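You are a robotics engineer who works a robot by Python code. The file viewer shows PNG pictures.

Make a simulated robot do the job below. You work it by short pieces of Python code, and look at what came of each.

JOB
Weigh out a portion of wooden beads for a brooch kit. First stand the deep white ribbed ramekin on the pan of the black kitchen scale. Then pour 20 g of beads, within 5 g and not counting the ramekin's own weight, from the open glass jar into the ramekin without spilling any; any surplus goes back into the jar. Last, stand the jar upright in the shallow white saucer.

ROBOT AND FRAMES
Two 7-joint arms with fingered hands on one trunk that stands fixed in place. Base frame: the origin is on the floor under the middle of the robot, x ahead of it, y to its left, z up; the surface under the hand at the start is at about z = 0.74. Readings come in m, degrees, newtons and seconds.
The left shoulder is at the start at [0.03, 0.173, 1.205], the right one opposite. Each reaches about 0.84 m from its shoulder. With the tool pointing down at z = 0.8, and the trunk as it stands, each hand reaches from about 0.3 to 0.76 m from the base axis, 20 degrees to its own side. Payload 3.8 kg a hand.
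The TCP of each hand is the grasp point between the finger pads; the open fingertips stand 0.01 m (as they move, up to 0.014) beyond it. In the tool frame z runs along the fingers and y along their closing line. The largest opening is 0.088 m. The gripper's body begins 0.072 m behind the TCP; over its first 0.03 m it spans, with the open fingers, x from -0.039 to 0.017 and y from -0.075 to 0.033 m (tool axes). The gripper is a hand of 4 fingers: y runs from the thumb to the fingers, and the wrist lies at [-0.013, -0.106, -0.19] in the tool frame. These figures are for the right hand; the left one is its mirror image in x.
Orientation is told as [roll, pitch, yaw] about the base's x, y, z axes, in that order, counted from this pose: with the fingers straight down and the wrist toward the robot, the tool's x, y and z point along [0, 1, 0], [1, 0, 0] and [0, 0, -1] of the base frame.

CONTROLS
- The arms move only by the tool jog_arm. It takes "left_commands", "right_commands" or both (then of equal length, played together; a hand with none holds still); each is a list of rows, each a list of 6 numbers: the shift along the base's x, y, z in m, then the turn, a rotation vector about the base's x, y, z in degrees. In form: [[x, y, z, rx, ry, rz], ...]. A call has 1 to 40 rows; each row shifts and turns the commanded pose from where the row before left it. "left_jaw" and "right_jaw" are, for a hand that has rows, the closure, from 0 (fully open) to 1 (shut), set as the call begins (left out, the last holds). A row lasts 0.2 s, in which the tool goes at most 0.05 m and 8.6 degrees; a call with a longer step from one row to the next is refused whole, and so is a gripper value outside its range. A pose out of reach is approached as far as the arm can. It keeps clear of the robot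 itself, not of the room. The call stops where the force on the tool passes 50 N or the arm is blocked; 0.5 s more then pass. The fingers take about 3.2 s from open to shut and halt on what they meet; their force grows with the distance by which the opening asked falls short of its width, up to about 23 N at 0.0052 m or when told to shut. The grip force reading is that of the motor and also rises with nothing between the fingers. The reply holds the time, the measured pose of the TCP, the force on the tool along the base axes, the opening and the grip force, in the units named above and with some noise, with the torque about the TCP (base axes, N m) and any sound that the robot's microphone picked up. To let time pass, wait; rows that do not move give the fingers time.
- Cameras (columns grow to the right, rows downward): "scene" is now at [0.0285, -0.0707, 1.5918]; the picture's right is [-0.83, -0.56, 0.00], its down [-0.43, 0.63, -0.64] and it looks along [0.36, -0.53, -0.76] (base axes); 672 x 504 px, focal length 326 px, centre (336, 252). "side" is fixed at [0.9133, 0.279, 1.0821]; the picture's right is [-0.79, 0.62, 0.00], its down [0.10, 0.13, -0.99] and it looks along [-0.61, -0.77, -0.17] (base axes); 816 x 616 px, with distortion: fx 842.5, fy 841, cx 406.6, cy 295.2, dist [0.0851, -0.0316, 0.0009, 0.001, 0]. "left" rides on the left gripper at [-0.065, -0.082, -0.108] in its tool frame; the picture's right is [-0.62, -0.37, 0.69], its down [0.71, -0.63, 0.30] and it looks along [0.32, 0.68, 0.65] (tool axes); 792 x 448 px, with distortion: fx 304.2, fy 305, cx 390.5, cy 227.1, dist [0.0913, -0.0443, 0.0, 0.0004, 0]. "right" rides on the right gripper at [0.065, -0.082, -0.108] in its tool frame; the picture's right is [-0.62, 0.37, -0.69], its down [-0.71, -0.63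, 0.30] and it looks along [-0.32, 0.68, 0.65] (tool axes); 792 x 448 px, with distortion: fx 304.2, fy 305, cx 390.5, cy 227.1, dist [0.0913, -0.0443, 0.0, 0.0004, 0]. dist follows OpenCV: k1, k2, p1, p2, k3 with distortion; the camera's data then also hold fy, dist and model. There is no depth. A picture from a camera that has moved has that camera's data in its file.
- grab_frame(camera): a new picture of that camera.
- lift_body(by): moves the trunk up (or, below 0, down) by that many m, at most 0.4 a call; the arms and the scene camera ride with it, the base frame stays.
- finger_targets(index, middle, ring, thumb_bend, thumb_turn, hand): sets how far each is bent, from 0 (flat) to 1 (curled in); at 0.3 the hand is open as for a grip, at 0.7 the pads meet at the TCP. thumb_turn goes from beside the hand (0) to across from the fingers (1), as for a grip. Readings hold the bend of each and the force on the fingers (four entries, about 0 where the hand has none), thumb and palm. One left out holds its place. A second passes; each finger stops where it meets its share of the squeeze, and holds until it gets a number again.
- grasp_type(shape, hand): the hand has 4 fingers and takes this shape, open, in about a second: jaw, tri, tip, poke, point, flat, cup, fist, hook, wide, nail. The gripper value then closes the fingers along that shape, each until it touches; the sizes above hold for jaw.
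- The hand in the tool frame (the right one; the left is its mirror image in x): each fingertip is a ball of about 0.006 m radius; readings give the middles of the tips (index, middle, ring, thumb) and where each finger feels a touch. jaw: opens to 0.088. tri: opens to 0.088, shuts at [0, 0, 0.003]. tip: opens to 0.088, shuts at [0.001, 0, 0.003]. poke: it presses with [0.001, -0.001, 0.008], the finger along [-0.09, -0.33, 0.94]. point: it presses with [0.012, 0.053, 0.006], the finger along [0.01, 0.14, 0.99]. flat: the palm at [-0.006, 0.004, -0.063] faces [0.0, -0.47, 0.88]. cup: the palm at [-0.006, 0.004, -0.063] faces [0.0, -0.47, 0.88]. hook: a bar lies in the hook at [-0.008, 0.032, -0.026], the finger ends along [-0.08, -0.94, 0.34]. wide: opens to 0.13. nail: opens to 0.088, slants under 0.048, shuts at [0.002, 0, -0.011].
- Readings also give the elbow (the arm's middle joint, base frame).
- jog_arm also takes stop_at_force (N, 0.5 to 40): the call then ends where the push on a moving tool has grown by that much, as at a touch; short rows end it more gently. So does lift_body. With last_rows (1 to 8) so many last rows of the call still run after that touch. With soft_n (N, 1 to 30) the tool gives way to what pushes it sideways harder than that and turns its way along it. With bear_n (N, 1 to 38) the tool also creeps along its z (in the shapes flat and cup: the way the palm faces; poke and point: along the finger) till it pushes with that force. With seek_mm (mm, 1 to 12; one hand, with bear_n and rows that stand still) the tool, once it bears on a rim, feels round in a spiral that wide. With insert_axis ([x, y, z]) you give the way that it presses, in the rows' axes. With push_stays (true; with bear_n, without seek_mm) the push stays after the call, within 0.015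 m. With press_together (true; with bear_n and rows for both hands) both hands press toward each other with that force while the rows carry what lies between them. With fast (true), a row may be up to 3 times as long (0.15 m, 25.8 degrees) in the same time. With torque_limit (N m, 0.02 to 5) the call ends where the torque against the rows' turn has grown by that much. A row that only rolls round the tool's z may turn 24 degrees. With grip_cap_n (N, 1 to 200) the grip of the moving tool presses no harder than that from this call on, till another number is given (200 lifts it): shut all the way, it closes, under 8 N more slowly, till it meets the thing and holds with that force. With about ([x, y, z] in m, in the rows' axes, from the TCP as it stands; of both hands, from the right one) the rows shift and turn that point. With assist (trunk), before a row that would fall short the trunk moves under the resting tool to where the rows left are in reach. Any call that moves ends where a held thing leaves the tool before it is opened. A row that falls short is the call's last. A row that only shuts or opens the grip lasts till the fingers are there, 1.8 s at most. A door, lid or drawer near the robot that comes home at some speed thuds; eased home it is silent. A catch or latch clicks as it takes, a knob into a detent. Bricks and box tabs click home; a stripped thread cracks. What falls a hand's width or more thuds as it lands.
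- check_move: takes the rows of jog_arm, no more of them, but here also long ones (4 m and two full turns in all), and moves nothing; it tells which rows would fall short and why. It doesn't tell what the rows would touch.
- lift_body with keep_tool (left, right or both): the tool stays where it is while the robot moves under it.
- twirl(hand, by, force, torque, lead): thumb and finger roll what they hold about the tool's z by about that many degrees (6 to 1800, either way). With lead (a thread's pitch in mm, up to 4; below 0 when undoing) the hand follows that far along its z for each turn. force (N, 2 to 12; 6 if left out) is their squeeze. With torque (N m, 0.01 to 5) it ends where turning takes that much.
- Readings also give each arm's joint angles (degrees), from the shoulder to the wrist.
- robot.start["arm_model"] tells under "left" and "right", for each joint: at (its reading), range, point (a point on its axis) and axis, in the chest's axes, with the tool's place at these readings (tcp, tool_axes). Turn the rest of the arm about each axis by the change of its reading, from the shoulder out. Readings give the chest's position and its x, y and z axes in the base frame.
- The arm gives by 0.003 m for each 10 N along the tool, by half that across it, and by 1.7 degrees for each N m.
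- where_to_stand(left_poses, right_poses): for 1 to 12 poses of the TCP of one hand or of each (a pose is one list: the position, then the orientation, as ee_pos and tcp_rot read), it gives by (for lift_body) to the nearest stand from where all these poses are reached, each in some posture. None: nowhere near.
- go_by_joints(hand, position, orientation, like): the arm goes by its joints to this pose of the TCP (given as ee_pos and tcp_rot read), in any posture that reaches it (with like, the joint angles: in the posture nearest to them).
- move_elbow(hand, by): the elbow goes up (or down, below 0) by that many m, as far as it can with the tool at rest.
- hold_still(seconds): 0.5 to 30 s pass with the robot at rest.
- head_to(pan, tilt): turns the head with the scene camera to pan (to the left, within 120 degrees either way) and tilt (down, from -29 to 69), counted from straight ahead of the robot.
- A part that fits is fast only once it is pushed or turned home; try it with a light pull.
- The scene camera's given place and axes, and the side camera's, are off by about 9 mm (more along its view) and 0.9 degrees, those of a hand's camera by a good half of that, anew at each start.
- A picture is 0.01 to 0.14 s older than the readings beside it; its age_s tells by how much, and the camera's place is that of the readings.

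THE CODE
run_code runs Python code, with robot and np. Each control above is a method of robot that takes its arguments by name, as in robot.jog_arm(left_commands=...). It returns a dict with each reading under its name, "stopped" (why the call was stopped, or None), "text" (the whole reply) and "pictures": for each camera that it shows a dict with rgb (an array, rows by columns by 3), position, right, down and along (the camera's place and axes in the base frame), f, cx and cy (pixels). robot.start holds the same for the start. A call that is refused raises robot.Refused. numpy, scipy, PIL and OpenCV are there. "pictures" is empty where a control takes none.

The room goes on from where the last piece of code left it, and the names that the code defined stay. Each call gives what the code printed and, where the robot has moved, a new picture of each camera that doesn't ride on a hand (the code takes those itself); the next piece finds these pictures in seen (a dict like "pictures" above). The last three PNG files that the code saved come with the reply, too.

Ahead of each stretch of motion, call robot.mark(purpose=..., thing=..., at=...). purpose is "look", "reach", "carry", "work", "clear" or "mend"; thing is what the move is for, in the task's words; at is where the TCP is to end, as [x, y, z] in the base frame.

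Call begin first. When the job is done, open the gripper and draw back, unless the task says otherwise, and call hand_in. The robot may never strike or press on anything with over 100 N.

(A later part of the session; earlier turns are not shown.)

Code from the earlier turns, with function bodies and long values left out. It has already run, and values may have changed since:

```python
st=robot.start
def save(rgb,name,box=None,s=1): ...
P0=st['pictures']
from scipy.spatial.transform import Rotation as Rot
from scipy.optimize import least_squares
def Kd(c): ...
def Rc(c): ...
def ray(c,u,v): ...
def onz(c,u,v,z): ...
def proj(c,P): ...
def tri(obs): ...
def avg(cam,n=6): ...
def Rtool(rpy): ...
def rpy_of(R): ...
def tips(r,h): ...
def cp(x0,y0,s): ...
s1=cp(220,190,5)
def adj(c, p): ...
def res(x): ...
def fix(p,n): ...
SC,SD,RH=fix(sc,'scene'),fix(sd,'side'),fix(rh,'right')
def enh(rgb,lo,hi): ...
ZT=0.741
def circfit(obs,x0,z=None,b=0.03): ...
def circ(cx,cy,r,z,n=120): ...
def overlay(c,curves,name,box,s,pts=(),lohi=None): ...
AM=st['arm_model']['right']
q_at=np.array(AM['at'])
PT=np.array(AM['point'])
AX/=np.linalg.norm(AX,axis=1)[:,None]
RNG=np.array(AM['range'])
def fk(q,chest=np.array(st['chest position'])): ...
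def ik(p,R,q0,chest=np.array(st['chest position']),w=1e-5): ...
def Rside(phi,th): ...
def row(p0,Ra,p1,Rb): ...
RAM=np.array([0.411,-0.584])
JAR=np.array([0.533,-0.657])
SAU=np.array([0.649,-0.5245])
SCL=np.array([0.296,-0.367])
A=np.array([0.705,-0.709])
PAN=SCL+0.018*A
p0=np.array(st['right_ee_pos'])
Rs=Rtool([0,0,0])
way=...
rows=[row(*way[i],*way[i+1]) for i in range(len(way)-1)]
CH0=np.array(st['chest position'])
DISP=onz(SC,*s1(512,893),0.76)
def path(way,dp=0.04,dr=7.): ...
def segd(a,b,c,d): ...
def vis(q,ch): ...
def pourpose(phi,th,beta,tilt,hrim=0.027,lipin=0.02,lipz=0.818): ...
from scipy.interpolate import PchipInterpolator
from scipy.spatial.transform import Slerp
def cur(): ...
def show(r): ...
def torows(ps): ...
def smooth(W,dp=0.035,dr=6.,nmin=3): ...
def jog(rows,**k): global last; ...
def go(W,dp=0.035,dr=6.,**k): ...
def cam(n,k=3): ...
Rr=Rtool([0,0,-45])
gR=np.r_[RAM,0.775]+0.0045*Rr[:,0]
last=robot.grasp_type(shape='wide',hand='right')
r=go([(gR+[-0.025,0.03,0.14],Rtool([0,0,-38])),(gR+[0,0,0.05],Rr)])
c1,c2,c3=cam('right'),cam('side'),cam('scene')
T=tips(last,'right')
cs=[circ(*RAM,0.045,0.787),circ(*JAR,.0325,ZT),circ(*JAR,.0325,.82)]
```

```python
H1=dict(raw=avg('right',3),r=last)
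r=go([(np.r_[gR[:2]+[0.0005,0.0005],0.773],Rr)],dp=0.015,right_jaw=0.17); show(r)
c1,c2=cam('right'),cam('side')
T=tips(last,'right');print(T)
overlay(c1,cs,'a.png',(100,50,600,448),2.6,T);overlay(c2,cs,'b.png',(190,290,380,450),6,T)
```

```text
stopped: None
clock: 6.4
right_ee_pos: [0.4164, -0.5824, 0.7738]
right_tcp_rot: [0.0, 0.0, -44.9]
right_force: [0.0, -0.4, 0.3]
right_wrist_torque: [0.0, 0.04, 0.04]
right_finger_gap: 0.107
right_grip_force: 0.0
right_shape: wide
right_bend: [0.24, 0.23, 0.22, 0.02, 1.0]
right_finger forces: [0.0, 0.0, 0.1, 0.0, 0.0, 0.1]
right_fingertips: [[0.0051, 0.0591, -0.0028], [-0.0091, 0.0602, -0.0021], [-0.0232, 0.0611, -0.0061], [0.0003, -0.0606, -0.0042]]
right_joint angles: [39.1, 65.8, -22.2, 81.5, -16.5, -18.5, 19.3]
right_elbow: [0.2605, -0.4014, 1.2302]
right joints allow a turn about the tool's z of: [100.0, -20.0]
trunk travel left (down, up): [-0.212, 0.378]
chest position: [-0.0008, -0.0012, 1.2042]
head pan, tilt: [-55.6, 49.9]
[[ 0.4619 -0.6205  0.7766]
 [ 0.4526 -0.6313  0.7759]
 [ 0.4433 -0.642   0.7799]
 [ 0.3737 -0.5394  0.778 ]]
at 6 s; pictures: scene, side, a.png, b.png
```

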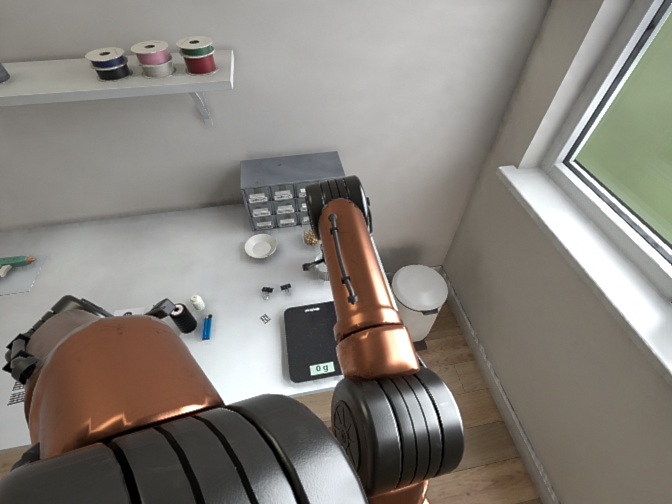

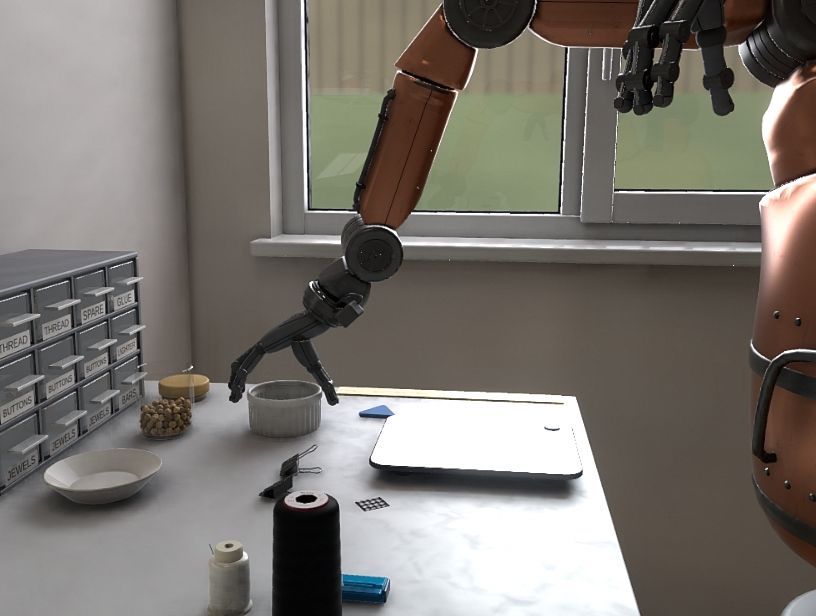

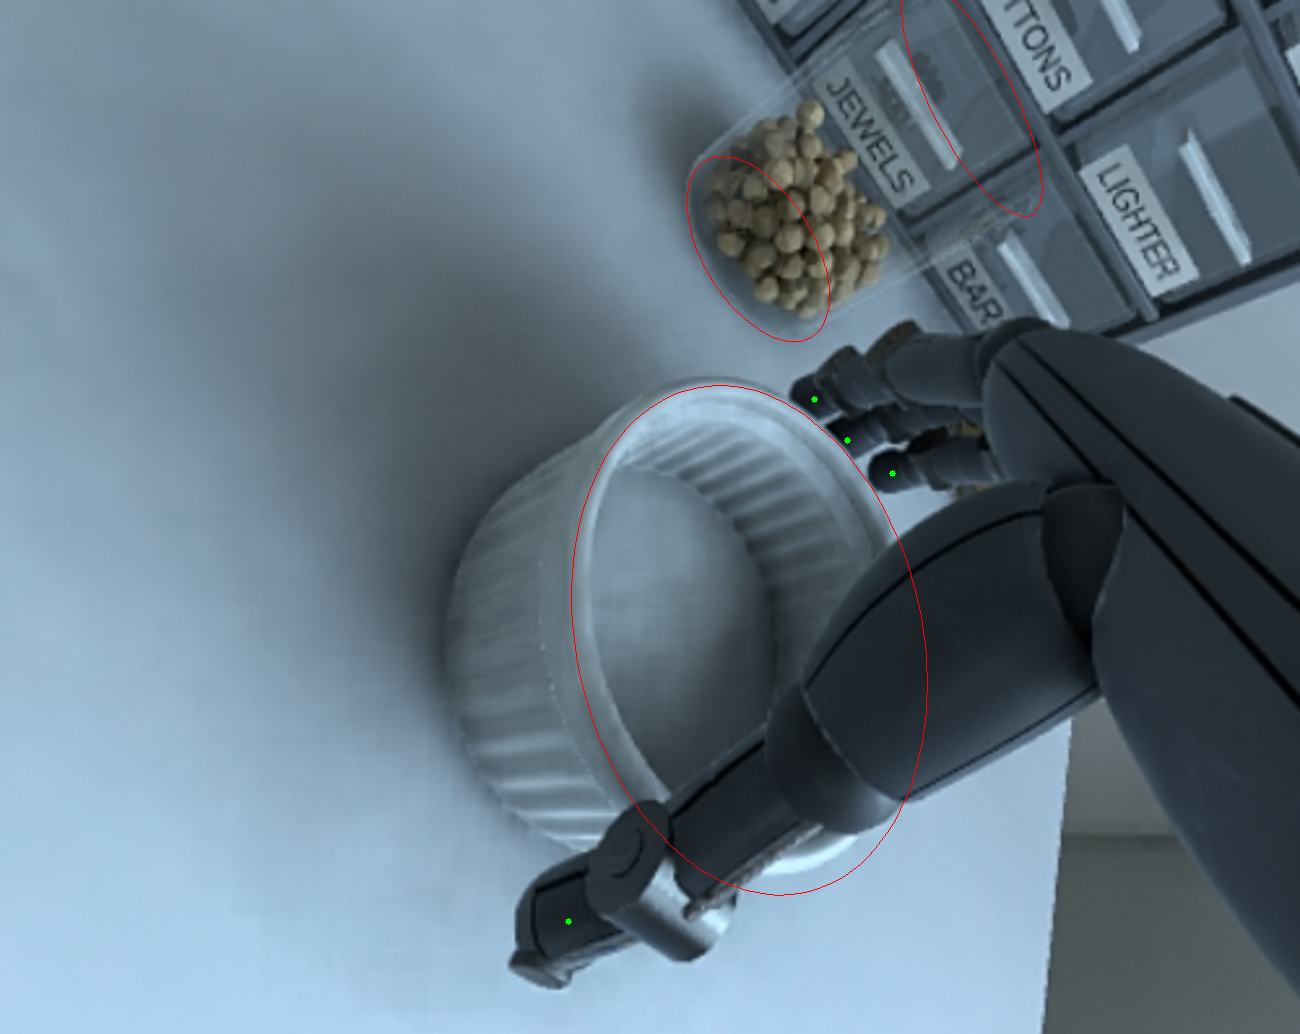

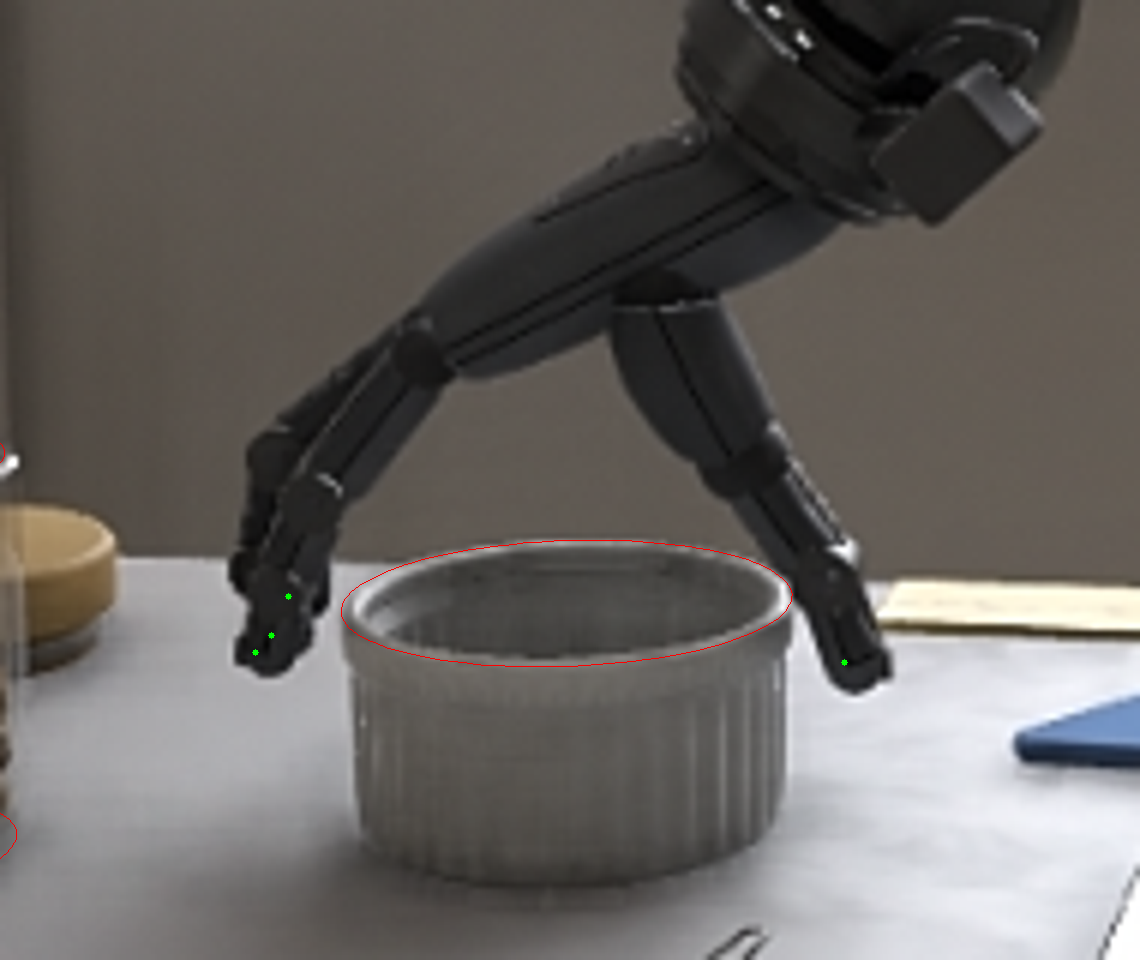

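```python
H2=dict(raw=avg('right',3),r=last)
Z=[0.]*6
r=jog([[-0.0013,0.0013,-0.001,0,0,0]]+[Z]*5,right_jaw=1.0,grip_cap_n=12); show(r)
c1,c2=cam('right'),cam('side')
T=tips(last,'right');print(T)
overlay(c1,cs,'a.png',(100,50,600,448),2.2,T);overlay(c2,cs,'b.png',(190,290,380,450),6,T)
```

```text
stopped: None
clock: 8.1
right_ee_pos: [0.4145, -0.5794, 0.7743]
right_tcp_rot: [0.1, -0.2, -44.9]
right_force: [0.2, 0.5, 5.0]
right_mean force: [0.72, -0.55, 1.79]
right_wrist_torque: [-0.04, -0.03, 0.03]
right_finger_gap: 0.0893
right_grip_force: 12.4
right_shape: wide
right_bend: [0.29, 0.33, 0.36, 0.38, 0.97]
right_finger forces: [12.5, 2.8, 0.0, 0.1, 15.8, 0.1]
right_fingertips: [[0.0049, 0.0509, 0.0019], [-0.0089, 0.0458, 0.0048], [-0.023, 0.0445, 0.0004], [0.0001, -0.0511, 0.0002]]
right_touch: [[0.0062, 0.0416, -0.0111], [-0.0085, 0.0418, 0.0024], -, [0.0009, -0.0454, -0.0118]]
right_joint angles: [39.0, 65.5, -22.4, 82.3, -16.3, -19.2, 19.2]
right_elbow: [0.2614, -0.4008, 1.2322]
right joints allow a turn about the tool's z of: [100.0, -20.0]
trunk travel left (down, up): [-0.212, 0.378]
chest position: [-0.0011, -0.0008, 1.2042]
head pan, tilt: [-55.6, 49.9]
[[ 0.454  -0.6119  0.7726]
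 [ 0.4407 -0.618   0.7696]
 [ 0.4298 -0.6271  0.774 ]
 [ 0.3784 -0.5433  0.7739]]
at 8 s; pictures: scene, side, a.png, b.png
```

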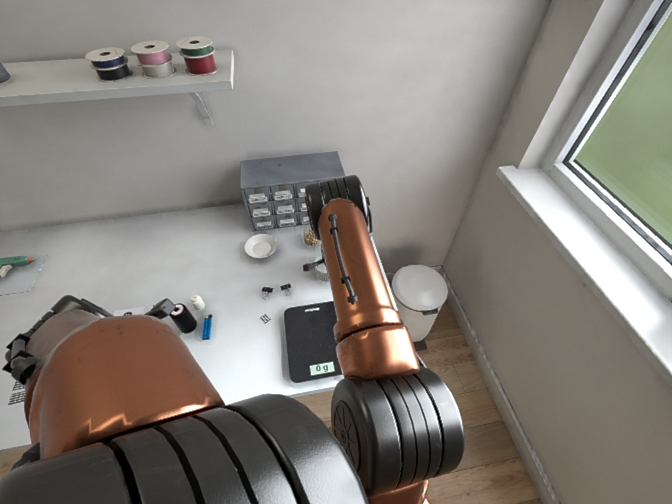

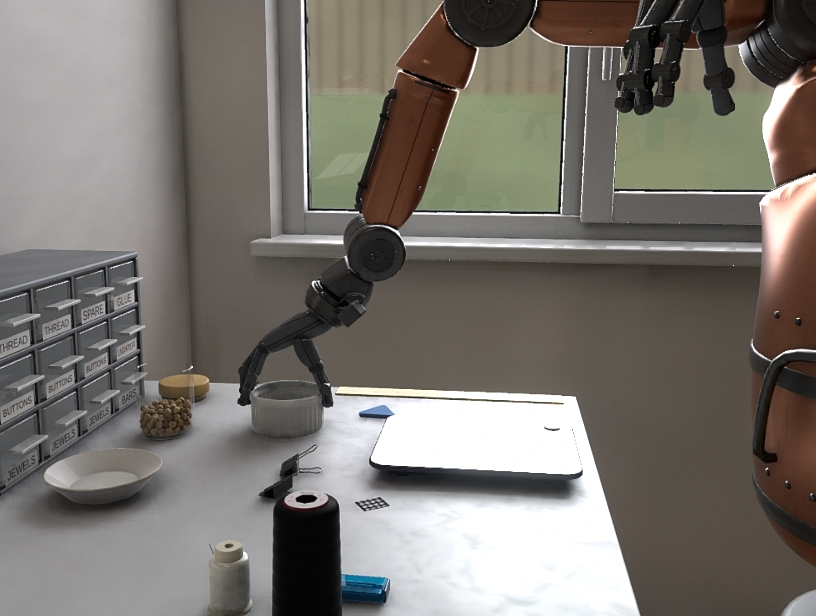

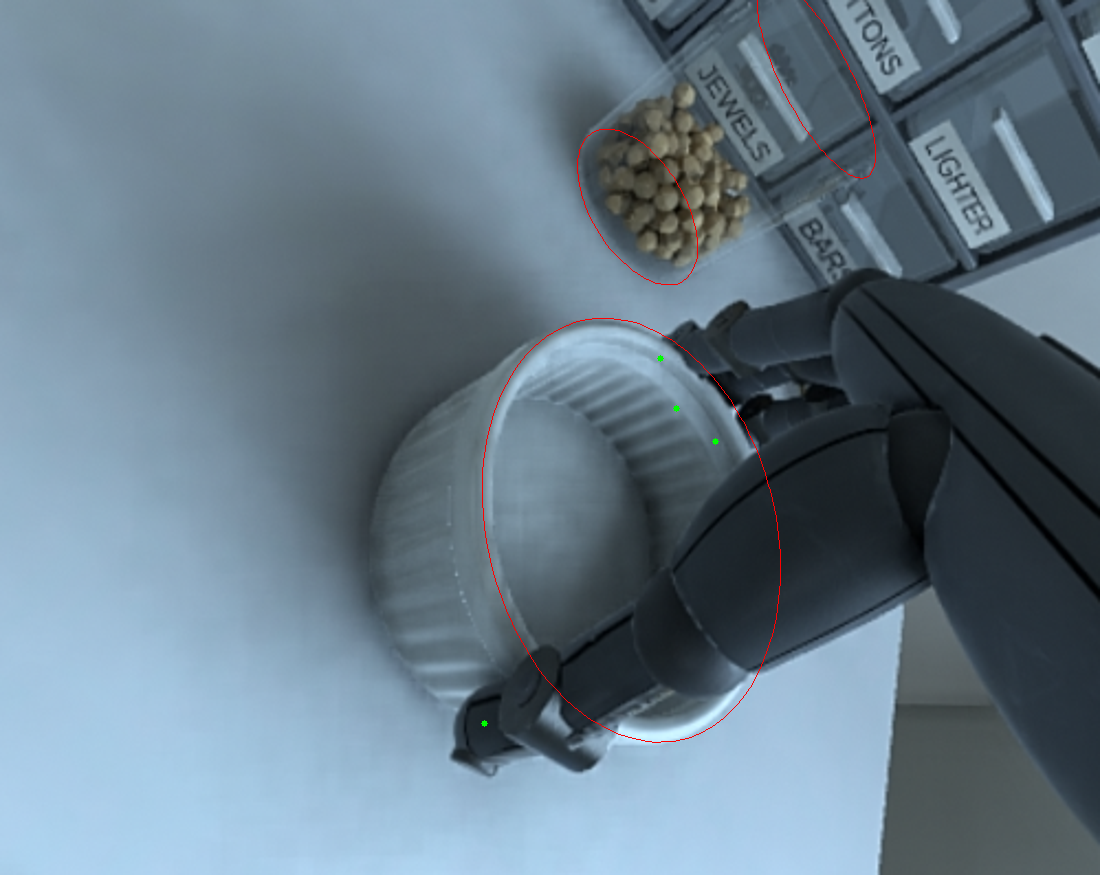

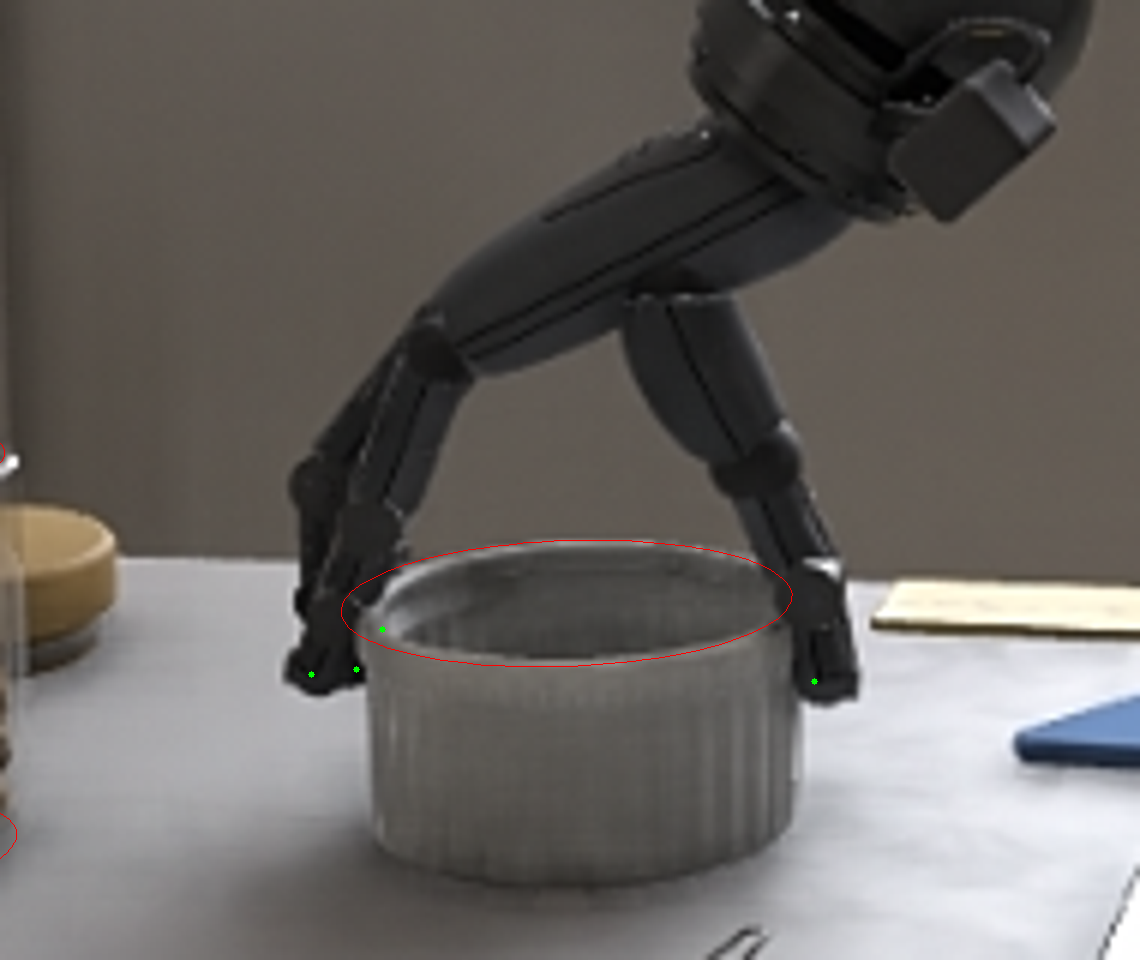

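```python
zgrab=0.7735
pR=np.r_[PAN,zgrab+0.019]+0.0045*Rr[:,0]
robot.mark(purpose='carry',thing='deep white ribbed ramekin',at=[float(v) for v in pR])
r=jog([[0,0,d,0,0,0] for d in (0.002,0.004,0.006,0.006)]); show(r)
c1,c2=cam('right'),cam('side')
T=tips(last,'right');print(T)
overlay(c2,cs,'b.png',(190,290,380,450),6,T)
```

```text
stopped: None
clock: 9.4
right_ee_pos: [0.4147, -0.5814, 0.7893]
right_tcp_rot: [-0.1, 0.2, -44.9]
right_force: [-0.7, -0.2, -1.0]
right_wrist_torque: [0.02, 0.01, 0.0]
right_finger_gap: 0.0817
right_grip_force: 11.5
right_shape: wide
right_bend: [0.28, 0.32, 0.36, 0.36, 0.97]
right_finger forces: [12.4, 4.2, 1.2, 0.1, 18.1, 0.0]
right_fingertips: [[0.0048, 0.0523, 0.0002], [-0.0096, 0.0471, 0.0029], [-0.0231, 0.0429, 0.0006], [0.0002, -0.051, 0.0017]]
right_touch: [[0.0056, 0.0425, -0.0106], [-0.0081, 0.0432, 0.0034], [-0.0217, 0.0391, -0.0001], [0.001, -0.0445, -0.0105]]
right_joint angles: [38.5, 62.8, -22.3, 84.5, -16.8, -18.5, 19.0]
right_elbow: [0.2576, -0.4003, 1.2485]
right joints allow a turn about the tool's z of: [100.0, -20.0]
trunk travel left (down, up): [-0.212, 0.378]
chest position: [-0.0007, -0.0012, 1.2042]
head pan, tilt: [-55.6, 49.9]
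[[ 0.4551 -0.6149  0.7889]
 [ 0.4413 -0.6214  0.7863]
 [ 0.4288 -0.628   0.7886]
 [ 0.3787 -0.5453  0.7878]]
at 9 s; pictures: scene, side, b.png
```

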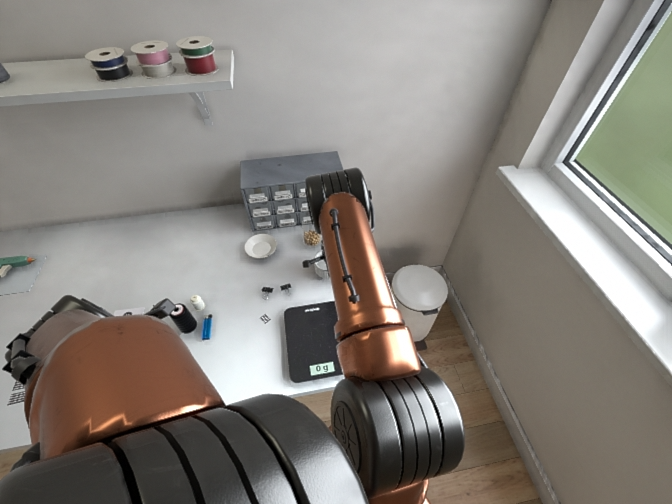

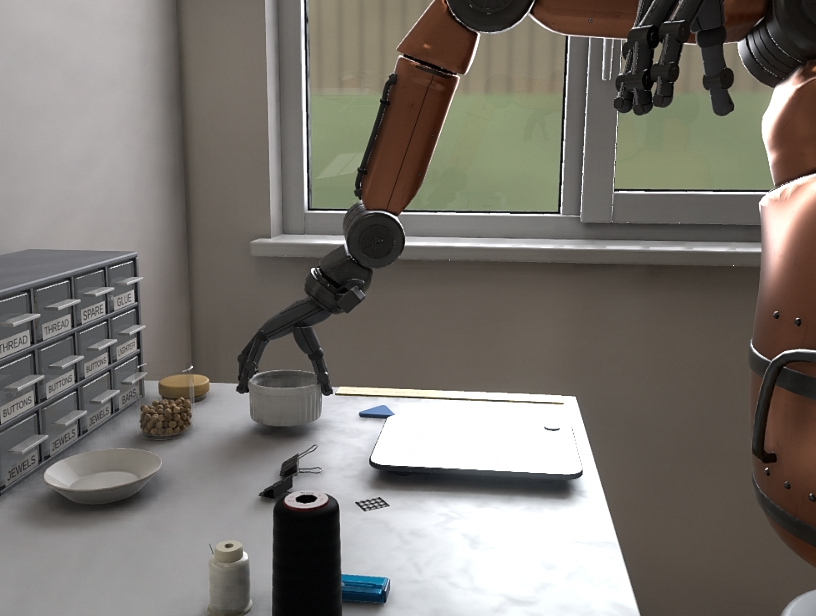

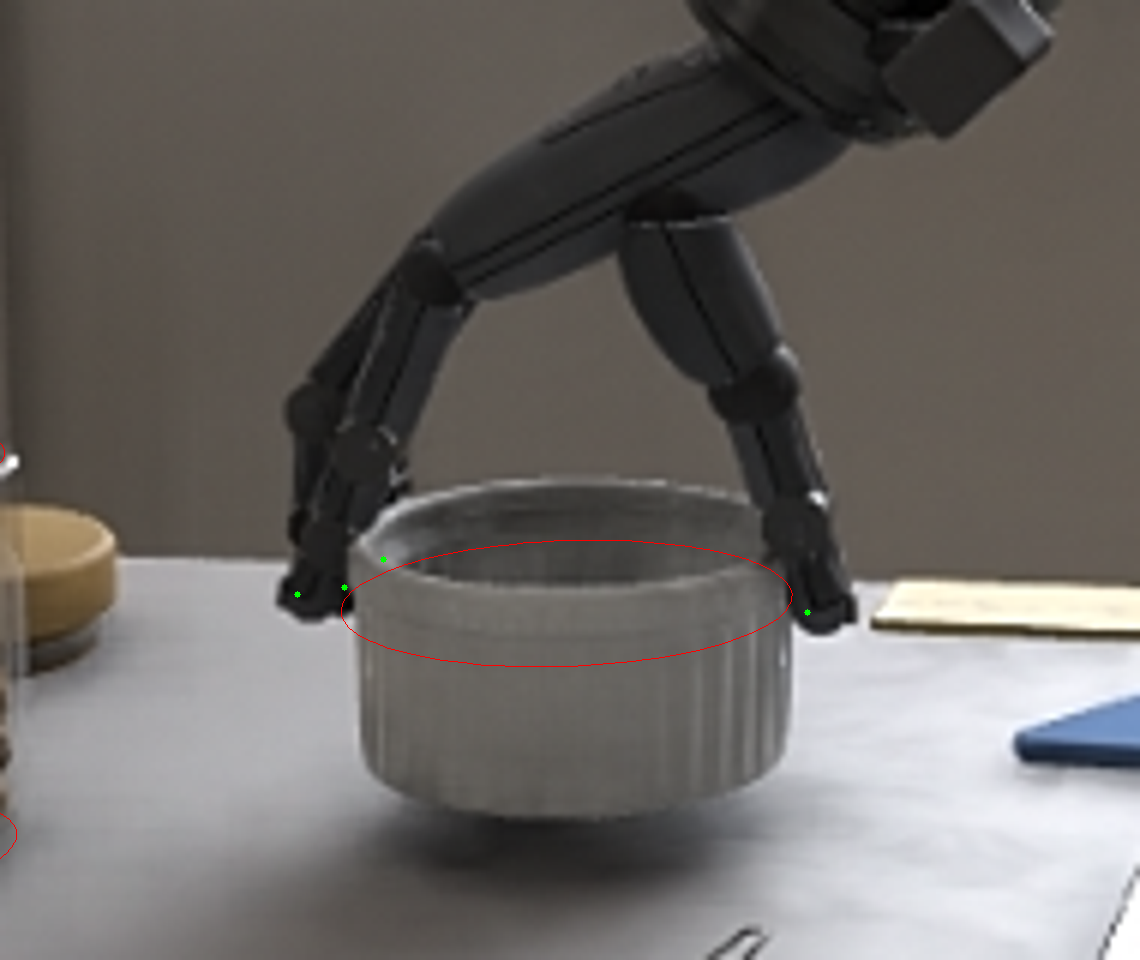

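```python
p,_=cur()
r=go([(np.r_[p[:2]-0.025*A,0.815],Rr),(np.r_[pR[:2]+0.03*A,0.818],Rr),(np.r_[pR[:2],0.803],Rr)],dp=0.022); show(r)
if not r['stopped'] and r['right_finger forces'][4]>5:
    r=jog([[0,0,-0.0015,0,0,0]]*10,stop_at_force=2.0); show(r)
c1,c2=cam('right'),cam('side')
T=tips(last,'right')
cs=[circ(*PAN,0.045,0.806),circ(*PAN,0.0425,0.76)]
overlay(c1,cs,'a.png',(0,0,792,448),1.7,T);overlay(c2,cs,'b.png',(360,300,600,500),5,T)
```

```text
stopped: None
clock: 12.6
right_ee_pos: [0.3103, -0.3749, 0.8044]
right_tcp_rot: [0.0, -0.1, -45.4]
right_force: [-0.5, -0.6, -2.3]
right_wrist_torque: [-0.01, 0.0, -0.02]
right_finger_gap: 0.082
right_grip_force: 12.1
right_shape: wide
right_bend: [0.28, 0.32, 0.36, 0.35, 0.97]
right_finger forces: [10.8, 4.8, 1.3, 0.0, 16.6, 0.0]
right_fingertips: [[0.0048, 0.0523, 0.0002], [-0.009, 0.0476, 0.0043], [-0.0236, 0.0427, 0.0008], [-0.0008, -0.0528, 0.0019]]
right_touch: [[0.005, 0.0428, -0.0109], [-0.0086, 0.0444, 0.0041], [-0.0212, 0.0399, 0.0002], [0.0011, -0.0453, -0.01]]
right_joint angles: [17.6, 62.5, -27.5, 131.9, 5.7, -57.2, 14.6]
right_elbow: [0.3133, -0.3146, 1.2833]
right joints allow a turn about the tool's z of: [330.0, -220.0]
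trunk travel left (down, up): [-0.212, 0.378]
chest position: [-0.0008, -0.0012, 1.2037]
head pan, tilt: [-55.6, 49.9]
stopped: stopped in row 9 (right hand): the force on the tool changed by as much as was asked; the commanded pose now lies on the row's line, as far along as the tool got
clock: 14.9
right_ee_pos: [0.3119, -0.3753, 0.7943]
right_tcp_rot: [0.0, 0.0, -45.4]
right_force: [0.7, -0.5, -0.6]
right_wrist_torque: [0.01, 0.01, -0.02]
right_finger_gap: 0.0814
right_grip_force: 11.9
right_shape: wide
right_bend: [0.27, 0.33, 0.37, 0.35, 0.97]
right_finger forces: [13.9, 4.0, 0.8, 0.0, 18.8, 0.0]
right_fingertips: [[0.0048, 0.0523, 0.0002], [-0.0086, 0.046, 0.0043], [-0.0236, 0.0427, 0.0008], [-0.0001, -0.0518, -0.0002]]
right_touch: [[0.0057, 0.0419, -0.0106], [-0.0089, 0.0423, 0.0035], [-0.0213, 0.0373, 0.0001], [0.0, -0.0461, -0.0105]]
right_joint angles: [18.4, 64.2, -27.1, 130.3, 5.7, -57.3, 14.8]
right_elbow: [0.3119, -0.3149, 1.2704]
right joints allow a turn about the tool's z of: [330.0, -220.0]
trunk travel left (down, up): [-0.211, 0.379]
chest position: [-0.0008, -0.001, 1.2037]
head pan, tilt: [-55.6, 49.9]
stopped in row 9 (right hand): the force on the tool changed by as much as was asked; the commanded pose now lies on the row's line, as far along as the tool got
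at 15 s; pictures: scene, side, a.png, b.png
```

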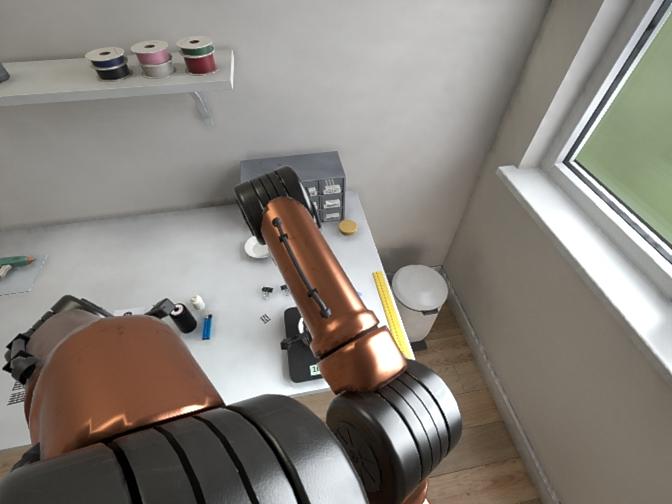

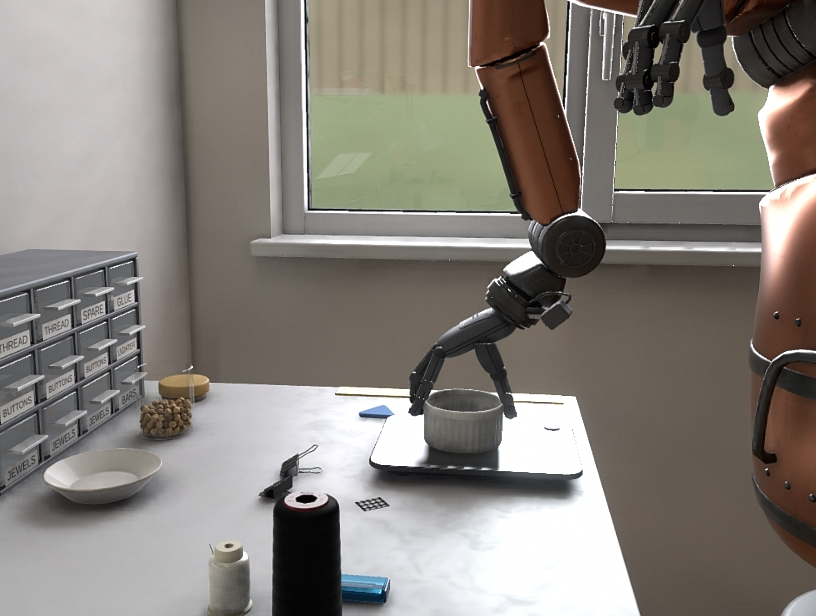

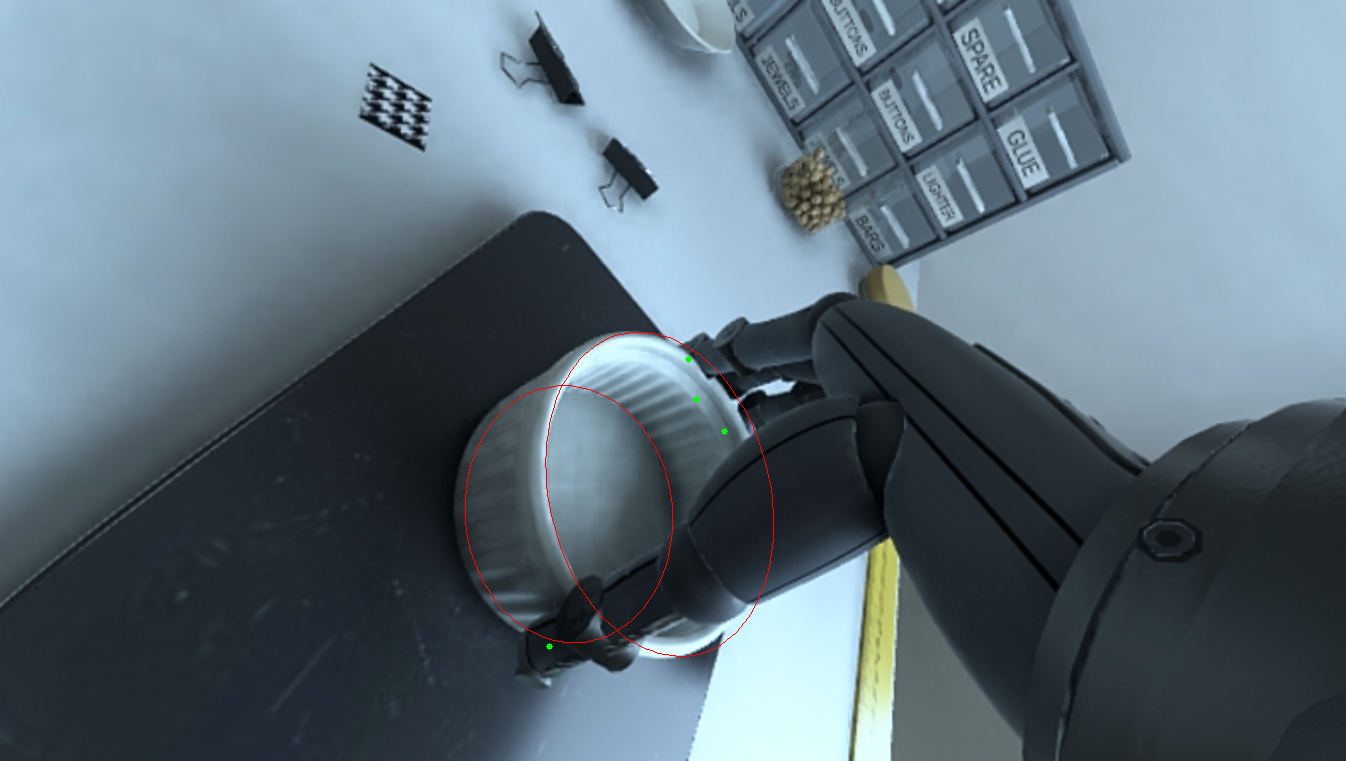

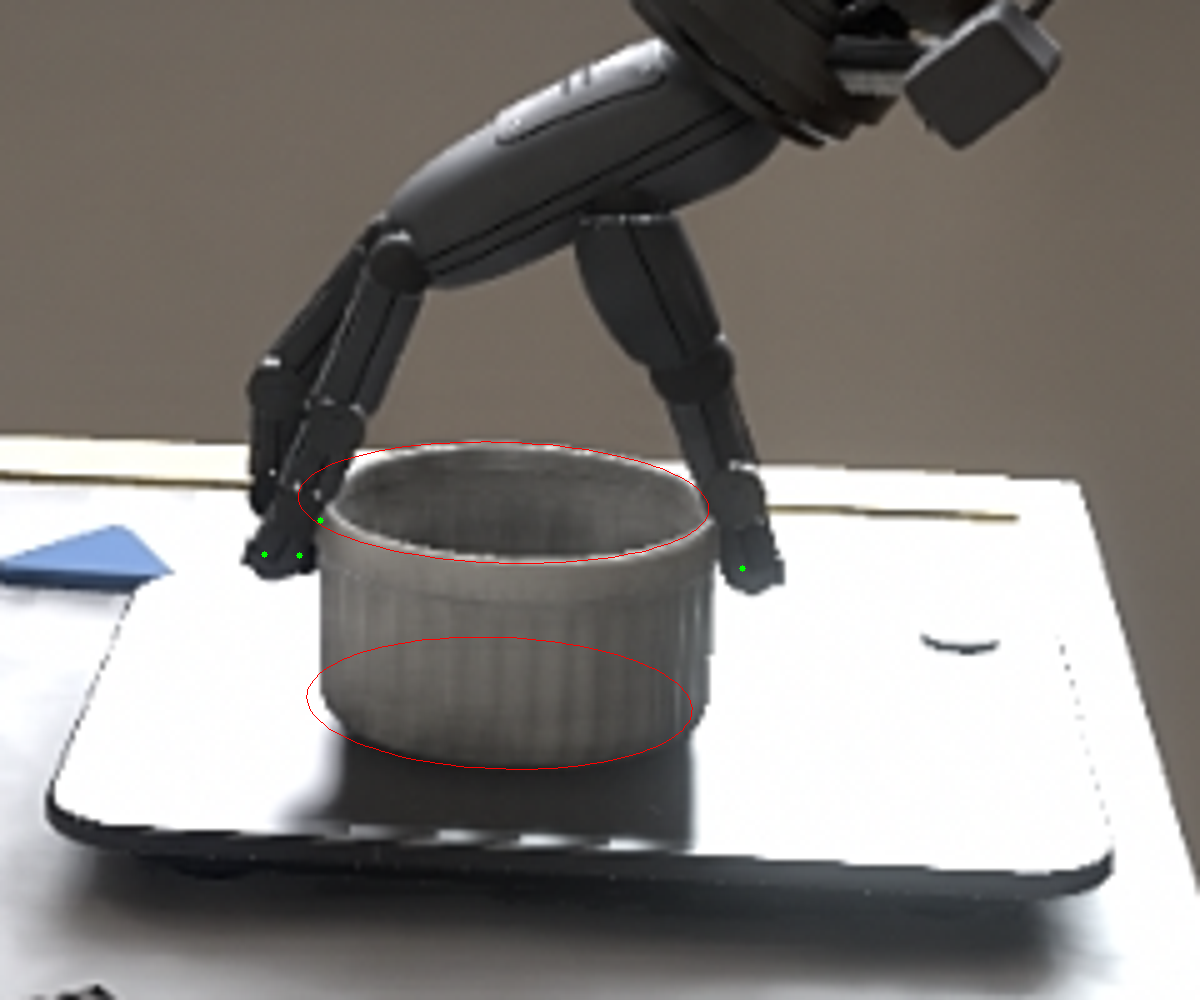

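```python
H3=dict(raw=avg('right',3),r=last)
qn=np.array(last['right_joint angles'])
CAMT=np.array([0.065,-0.082,-0.108]); CAMR=Rc(P0['right'])@Rtool([0,0,0])
def handcam(p,R):
    c=dict(P0['right']); c['position']=p+R@CAMT; c['right'],c['down'],c['along']=CAMR@R.T; return c
def follow(W,q):
    for p,R in path(W,.08,15)[1:]: q,e=ik(p,R,q)
    return q,e
print(vis(qn,CH0),vis(np.array(H2['r']['right_joint angles']),CH0))
for th in (30,40):
  Rj=Rside(-15,th); gj=np.r_[JAR,0.791]
  qj,e=follow([cur(),(cur()[0]+[0,0,.06],Rr),(gj-0.07*Rj[:,2],Rj),(gj,Rj)],qn); print('th',th,np.round(qj),e)
  for phi in(-30,-15,0,15,45):
    for beta in (15,35):
        q=qj; W=[(gj,Rj),pourpose(phi,th,beta,70),pourpose(phi,th,beta,100)]
        for i in range(2):
            q,e=follow(W[i:i+2],q); c=handcam(*W[i+1]); v=Rc(c)@(DISP-c['position'])
            print(phi,beta,i,np.round(q),round(e,4),np.round(vis(q,CH0),3),'cam',np.round(c['position'],2),np.round(v[:2]/v[2],2) if v[2]>0 else None)
```

```text
[ 0.0242 -0.0197  0.1444  0.0265  0.0315  0.0609  0.0714] [0.0242 0.0039 0.1908 0.2351 0.2409 0.2696 0.2391]
th 30 [ 47.  86.  -6.  47.  18. -37.  52.] 3.0270636121105597e-06
-30 15 0 [ 18.  61.  -5. 122.  93. -65.   2.] 0.0 [ 0.024 -0.021  0.162  0.093  0.062  0.058  0.141] cam [ 0.37 -0.3   0.91] [-0.38  0.7 ]
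-30 15 1 [ 22.  67.   0. 100. 112. -84. -41.] 0.0 [ 0.024 -0.021  0.177  0.172  0.127  0.098  0.168] cam [ 0.4  -0.31  0.87] [-0.69  0.61]
-30 35 0 [ 16.  74.  -6. 121.  83. -85.  14.] 0.0 [ 0.024 -0.033  0.136  0.064  0.03   0.034  0.112] cam [ 0.35 -0.27  0.88] [-0.46  1.17]
-30 35 1 [ 14.  78.  -5. 106.  96. -95. -24.] 0.0 [ 0.024 -0.039  0.153  0.117  0.077  0.074  0.125] cam [ 0.37 -0.27  0.84] [-0.92  1.26]
-15 15 0 [ 14.  62. -12. 129.  76. -63.   7.] 0.0 [ 0.024 -0.026  0.15   0.055  0.04   0.05   0.117] cam [ 0.34 -0.28  0.91] [-0.54  0.84]
-15 15 1 [ 15.  66.  -7. 109. 103. -77. -39.] 0.0 [ 0.024 -0.029  0.174  0.139  0.103  0.096  0.146] cam [ 0.38 -0.28  0.87] [-0.86  0.76]
-15 35 0 [ 15.  75. -12. 127.  67. -87.  19.] 0.0 [ 0.024 -0.035  0.119  0.02   0.001  0.011  0.084] cam [ 0.32 -0.27  0.88] [-0.71  1.47]
-15 35 1 [ 11.  79. -10. 115.  84. -93. -17.] 0.0 [ 0.024 -0.044  0.137  0.076  0.046  0.053  0.098] cam [ 0.34 -0.26  0.84] [-1.26  1.62]
0 15 0 [ 12.  64. -19. 134.  58. -64.  12.] 0.0 [ 0.024 -0.029  0.139  0.018  0.022  0.037  0.092] cam [ 0.32 -0.28  0.91] [-0.77  0.98]
0 15 1 [  9.  67. -14. 117.  90. -71. -35.] 0.0 [ 0.024 -0.037  0.163  0.102  0.079  0.085  0.12 ] cam [ 0.36 -0.27  0.87] [-1.12  0.9 ]
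0 35 0 [ 17.  77. -18. 132.  50. -93.  22.] 0.0 [ 0.024 -0.033  0.104 -0.025 -0.031  0.001  0.056] cam [ 0.29 -0.27  0.88] [-1.18  1.84]
0 35 1 [ 10.  81. -15. 122.  70. -95. -10.] 0.0 [ 0.024 -0.047  0.119  0.034  0.014  0.024  0.069] cam [ 0.31 -0.26  0.84] [-1.94  2.13]
15 15 0 [ 14.  65. -24. 137.  38. -70.  14.] 0.0 [ 0.024 -0.027  0.131 -0.007 -0.002  0.038  0.066] cam [ 0.29 -0.28  0.91] [-1.1   1.08]
15 15 1 [  3.  69. -21. 125.  75. -68. -27.] 0.0 [ 0.024 -0.044  0.149  0.062  0.055  0.065  0.092] cam [ 0.33 -0.26  0.87] [-1.52  1.02]
15 35 0 [  21.   78.  -25.  134.   30. -101.   21.] 0.0 [ 0.024 -0.027  0.095 -0.03  -0.018  0.021  0.028] cam [ 0.26 -0.28  0.88] [-2.03  2.22]
15 35 1 [  12.   84.  -20.  128.   54. -103.   -5.] 0.0 [ 0.024 -0.046  0.098 -0.008 -0.022 -0.     0.038] cam [ 0.27 -0.26  0.84] [-3.5   2.84]
45 15 0 [ 20.  66. -36. 137.   1. -80.   9.] 0.0 [ 0.024 -0.017  0.135  0.036  0.041  0.076  0.025] cam [ 0.24 -0.3   0.91] [-2.02  0.96]
45 15 1 [  4.  74. -30. 135.  39. -80. -14.] 0.0 [ 0.024 -0.046  0.121 -0.018 -0.013  0.035  0.031] cam [ 0.26 -0.27  0.87] [-2.91  0.87]
45 35 0 [  27.   79.  -40.  129.   -9. -108.   13.] 0.0 [ 0.024 -0.016  0.111  0.059  0.069  0.084  0.008] cam [ 0.22 -0.32  0.88] [-4.61  1.94]
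45 35 1 [   9.   95.  -41.  130.   28. -114.    7.] 0.0 [ 0.024 -0.055  0.063 -0.021  0.014  0.032 -0.023] cam [ 0.22 -0.29  0.84] [-13.86   1.66]
th 40 [ 43.  83. -12.  48.  34. -29.  39.] 4.014458806895429e-06
-30 15 0 [ 15.  63.  -9. 115. 106. -64. -15.] 0.0 [ 0.024 -0.026  0.172  0.12   0.083  0.068  0.15 ] cam [ 0.38 -0.31  0.9 ] [-0.45  0.65]
-30 15 1 [ 20.  71.  -5.  91. 120. -88. -53.] 0.0 [ 0.024 -0.027  0.169  0.189  0.14   0.104  0.167] cam [ 0.41 -0.31  0.85] [-0.77  0.56]
-30 35 0 [ 10.  74. -12. 115.  96. -78.   0.] 0.0 [ 0.024 -0.041  0.151  0.089  0.051  0.051  0.123] cam [ 0.36 -0.28  0.87] [-0.51  1.13]
-30 35 1 [ 10.  82. -11.  98. 106. -94. -35.] 0.0 [ 0.024 -0.048  0.156  0.136  0.092  0.083  0.126] cam [ 0.37 -0.28  0.82] [-0.99  1.25]
-15 15 0 [  9.  64. -16. 122.  92. -58. -10.] 0.0 [ 0.024 -0.034  0.16   0.085  0.061  0.066  0.128] cam [ 0.36 -0.29  0.9 ] [-0.61  0.8 ]
-15 15 1 [ 12.  71. -11. 100. 112. -80. -52.] 0.0 [ 0.024 -0.036  0.169  0.158  0.117  0.101  0.146] cam [ 0.39 -0.29  0.85] [-0.96  0.71]
-15 35 0 [  7.  76. -17. 122.  81. -77.   8.] 0.0 [ 0.024 -0.046  0.135  0.047  0.023  0.033  0.098] cam [ 0.33 -0.27  0.87] [-0.75  1.45]
-15 35 1 [  5.  83. -16. 107.  96. -89. -28.] 0.0 [ 0.024 -0.055  0.149  0.098  0.062  0.066  0.102] cam [ 0.35 -0.27  0.82] [-1.31  1.67]
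0 15 0 [  4.  66. -24. 128.  73. -55.  -2.] 0.0 [ 0.024 -0.04   0.148  0.049  0.043  0.053  0.103] cam [ 0.33 -0.28  0.9 ] [-0.84  0.95]
0 15 1 [  5.  72. -18. 109. 102. -72. -47.] 0.0 [ 0.024 -0.045  0.169  0.123  0.092  0.094  0.122] cam [ 0.36 -0.27  0.85] [-1.23  0.88]
0 35 0 [  7.  79. -22. 128.  64. -81.  15.] 0.0 [ 0.024 -0.047  0.118  0.003 -0.004  0.012  0.071] cam [ 0.31 -0.27  0.87] [-1.2   1.88]
0 35 1 [  2.  85. -20. 115.  83. -89. -19.] 0.0 [ 0.024 -0.058  0.132  0.057  0.03   0.04   0.075] cam [ 0.32 -0.26  0.82] [-2.    2.35]
15 15 0 [  4.  68. -28. 133.  53. -60.   6.] 0.0 [ 0.024 -0.041  0.136  0.015  0.02   0.044  0.077] cam [ 0.31 -0.28  0.9 ] [-1.2   1.08]
15 15 1 [ -1.  75. -24. 118.  88. -67. -39.] 0.0 [ 0.024 -0.053  0.156  0.084  0.066  0.076  0.095] cam [ 0.33 -0.26  0.85] [-1.67  1.05]
15 35 0 [ 11.  81. -27. 132.  46. -90.  18.] 0.0 [ 0.024 -0.044  0.101 -0.041 -0.041  0.012  0.043] cam [ 0.28 -0.28  0.87] [-2.13  2.44]
15 35 1 [  3.  88. -23. 122.  68. -95. -11.] 0.0 [ 0.024 -0.058  0.11   0.017 -0.002  0.01   0.046] cam [ 0.29 -0.26  0.82] [-3.97  3.75]
45 15 0 [ 12.  70. -36. 137.  16. -77.   5.] 0.0 [ 0.024 -0.031  0.125  0.009  0.014  0.061  0.027] cam [ 0.26 -0.29  0.9 ] [-2.34  1.01]
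45 15 1 [ -2.  80. -30. 130.  53. -78. -20.] 0.0 [ 0.024 -0.055  0.124 -0.001  0.003  0.032  0.035] cam [ 0.27 -0.27  0.85] [-3.62  1.05]
45 35 0 [  20.   83.  -39.  131.    8. -107.   13.] 0.0 [ 0.024 -0.03   0.094  0.024  0.038  0.062 -0.004] cam [ 0.23 -0.3   0.87] [-7.02  3.05]
45 35 1 [  10.   95.  -35.  127.   38. -114.   -2.] 0.0 [ 0.024 -0.055  0.066 -0.044 -0.01   0.011 -0.015] cam [ 0.23 -0.29  0.82] None
at 15 s; pictures: none, as the robot has not moved
```

```python
Rj=Rside(-15,30); JAR=np.array([0.532,-0.657]); gj=np.r_[JAR,0.791]
p,_=cur()
W=[(p+[0.002,-0.002,0.045],Rr),(np.r_[p[:2]+0.07*A,0.865],Slerp([0,1],Rot.from_matrix([Rr,Rj]))(0.3).as_matrix()),(gj-0.065*Rj[:,2],Rj)]
rows=torows(smooth([cur()]+W,0.03,7)); print(len(rows),robot.check_move(right_commands=rows)['text'])
robot.mark(purpose='clear',thing='deep white ribbed ramekin',at=[float(v) for v in p])
r=jog([Z]*3,right_jaw=0.17); print(r['right_finger_gap'],r['right_finger forces'])
if r['right_finger_gap']>0.098:
    robot.mark(purpose='reach',thing='open glass jar',at=[float(v) for v in gj])
    r=go(W,0.03,7)
show(r)
H4=dict(raw=avg('right',4),r=last); c1=fix(H4['raw'],'right');c2=cam('side');c3=cam('scene',5)
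T=tips(last,'right')
cs=[circ(*JAR,.0325,ZT),circ(*JAR,.0325,.82),circ(*PAN,0.045,0.806)]
overlay(c1,cs[:2],'a.png',(150,100,550,448),3,T);overlay(c2,cs,'b.png',(100,250,600,500),2.8,T);save(c3['rgb'],'c.png',(275,295,365,390),8)
```

```text
16 every row is in reach
right fingertips at the last pose, as now bent (base frame): [[0.466, -0.694, 0.827], [0.464, -0.687, 0.813], [0.454, -0.681, 0.803], [0.49, -0.592, 0.823]]
0.1088 [0.1, 0.1, 0.0, 0.0, 0.0, 0.0]
stopped: None
clock: 20.4
right_ee_pos: [0.4769, -0.6433, 0.8238]
right_tcp_rot: [60.1, -0.1, -104.9]
right_force: [0.1, 0.4, -0.3]
right_wrist_torque: [0.01, 0.01, 0.01]
right_finger_gap: 0.1088
right_grip_force: 0.1
right_shape: wide
right_bend: [0.23, 0.24, 0.22, 0.0, 1.0]
right_finger forces: [0.0, 0.0, 0.1, 0.1, 0.0, 0.0]
right_fingertips: [[0.0045, 0.0608, -0.0037], [-0.0094, 0.0602, -0.002], [-0.0229, 0.0602, -0.0059], [-0.0004, -0.0605, -0.0035]]
right_joint angles: [48.5, 72.6, -6.7, 74.8, 9.6, -50.4, 60.9]
right_elbow: [0.2376, -0.4228, 1.1814]
right joints allow a turn about the tool's z of: [130.0, -100.0]
trunk travel left (down, up): [-0.211, 0.379]
chest position: [-0.0009, -0.0011, 1.2038]
head pan, tilt: [-55.6, 49.9]
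at 20 s; pictures: scene, side, a.png, b.png, c.png
```

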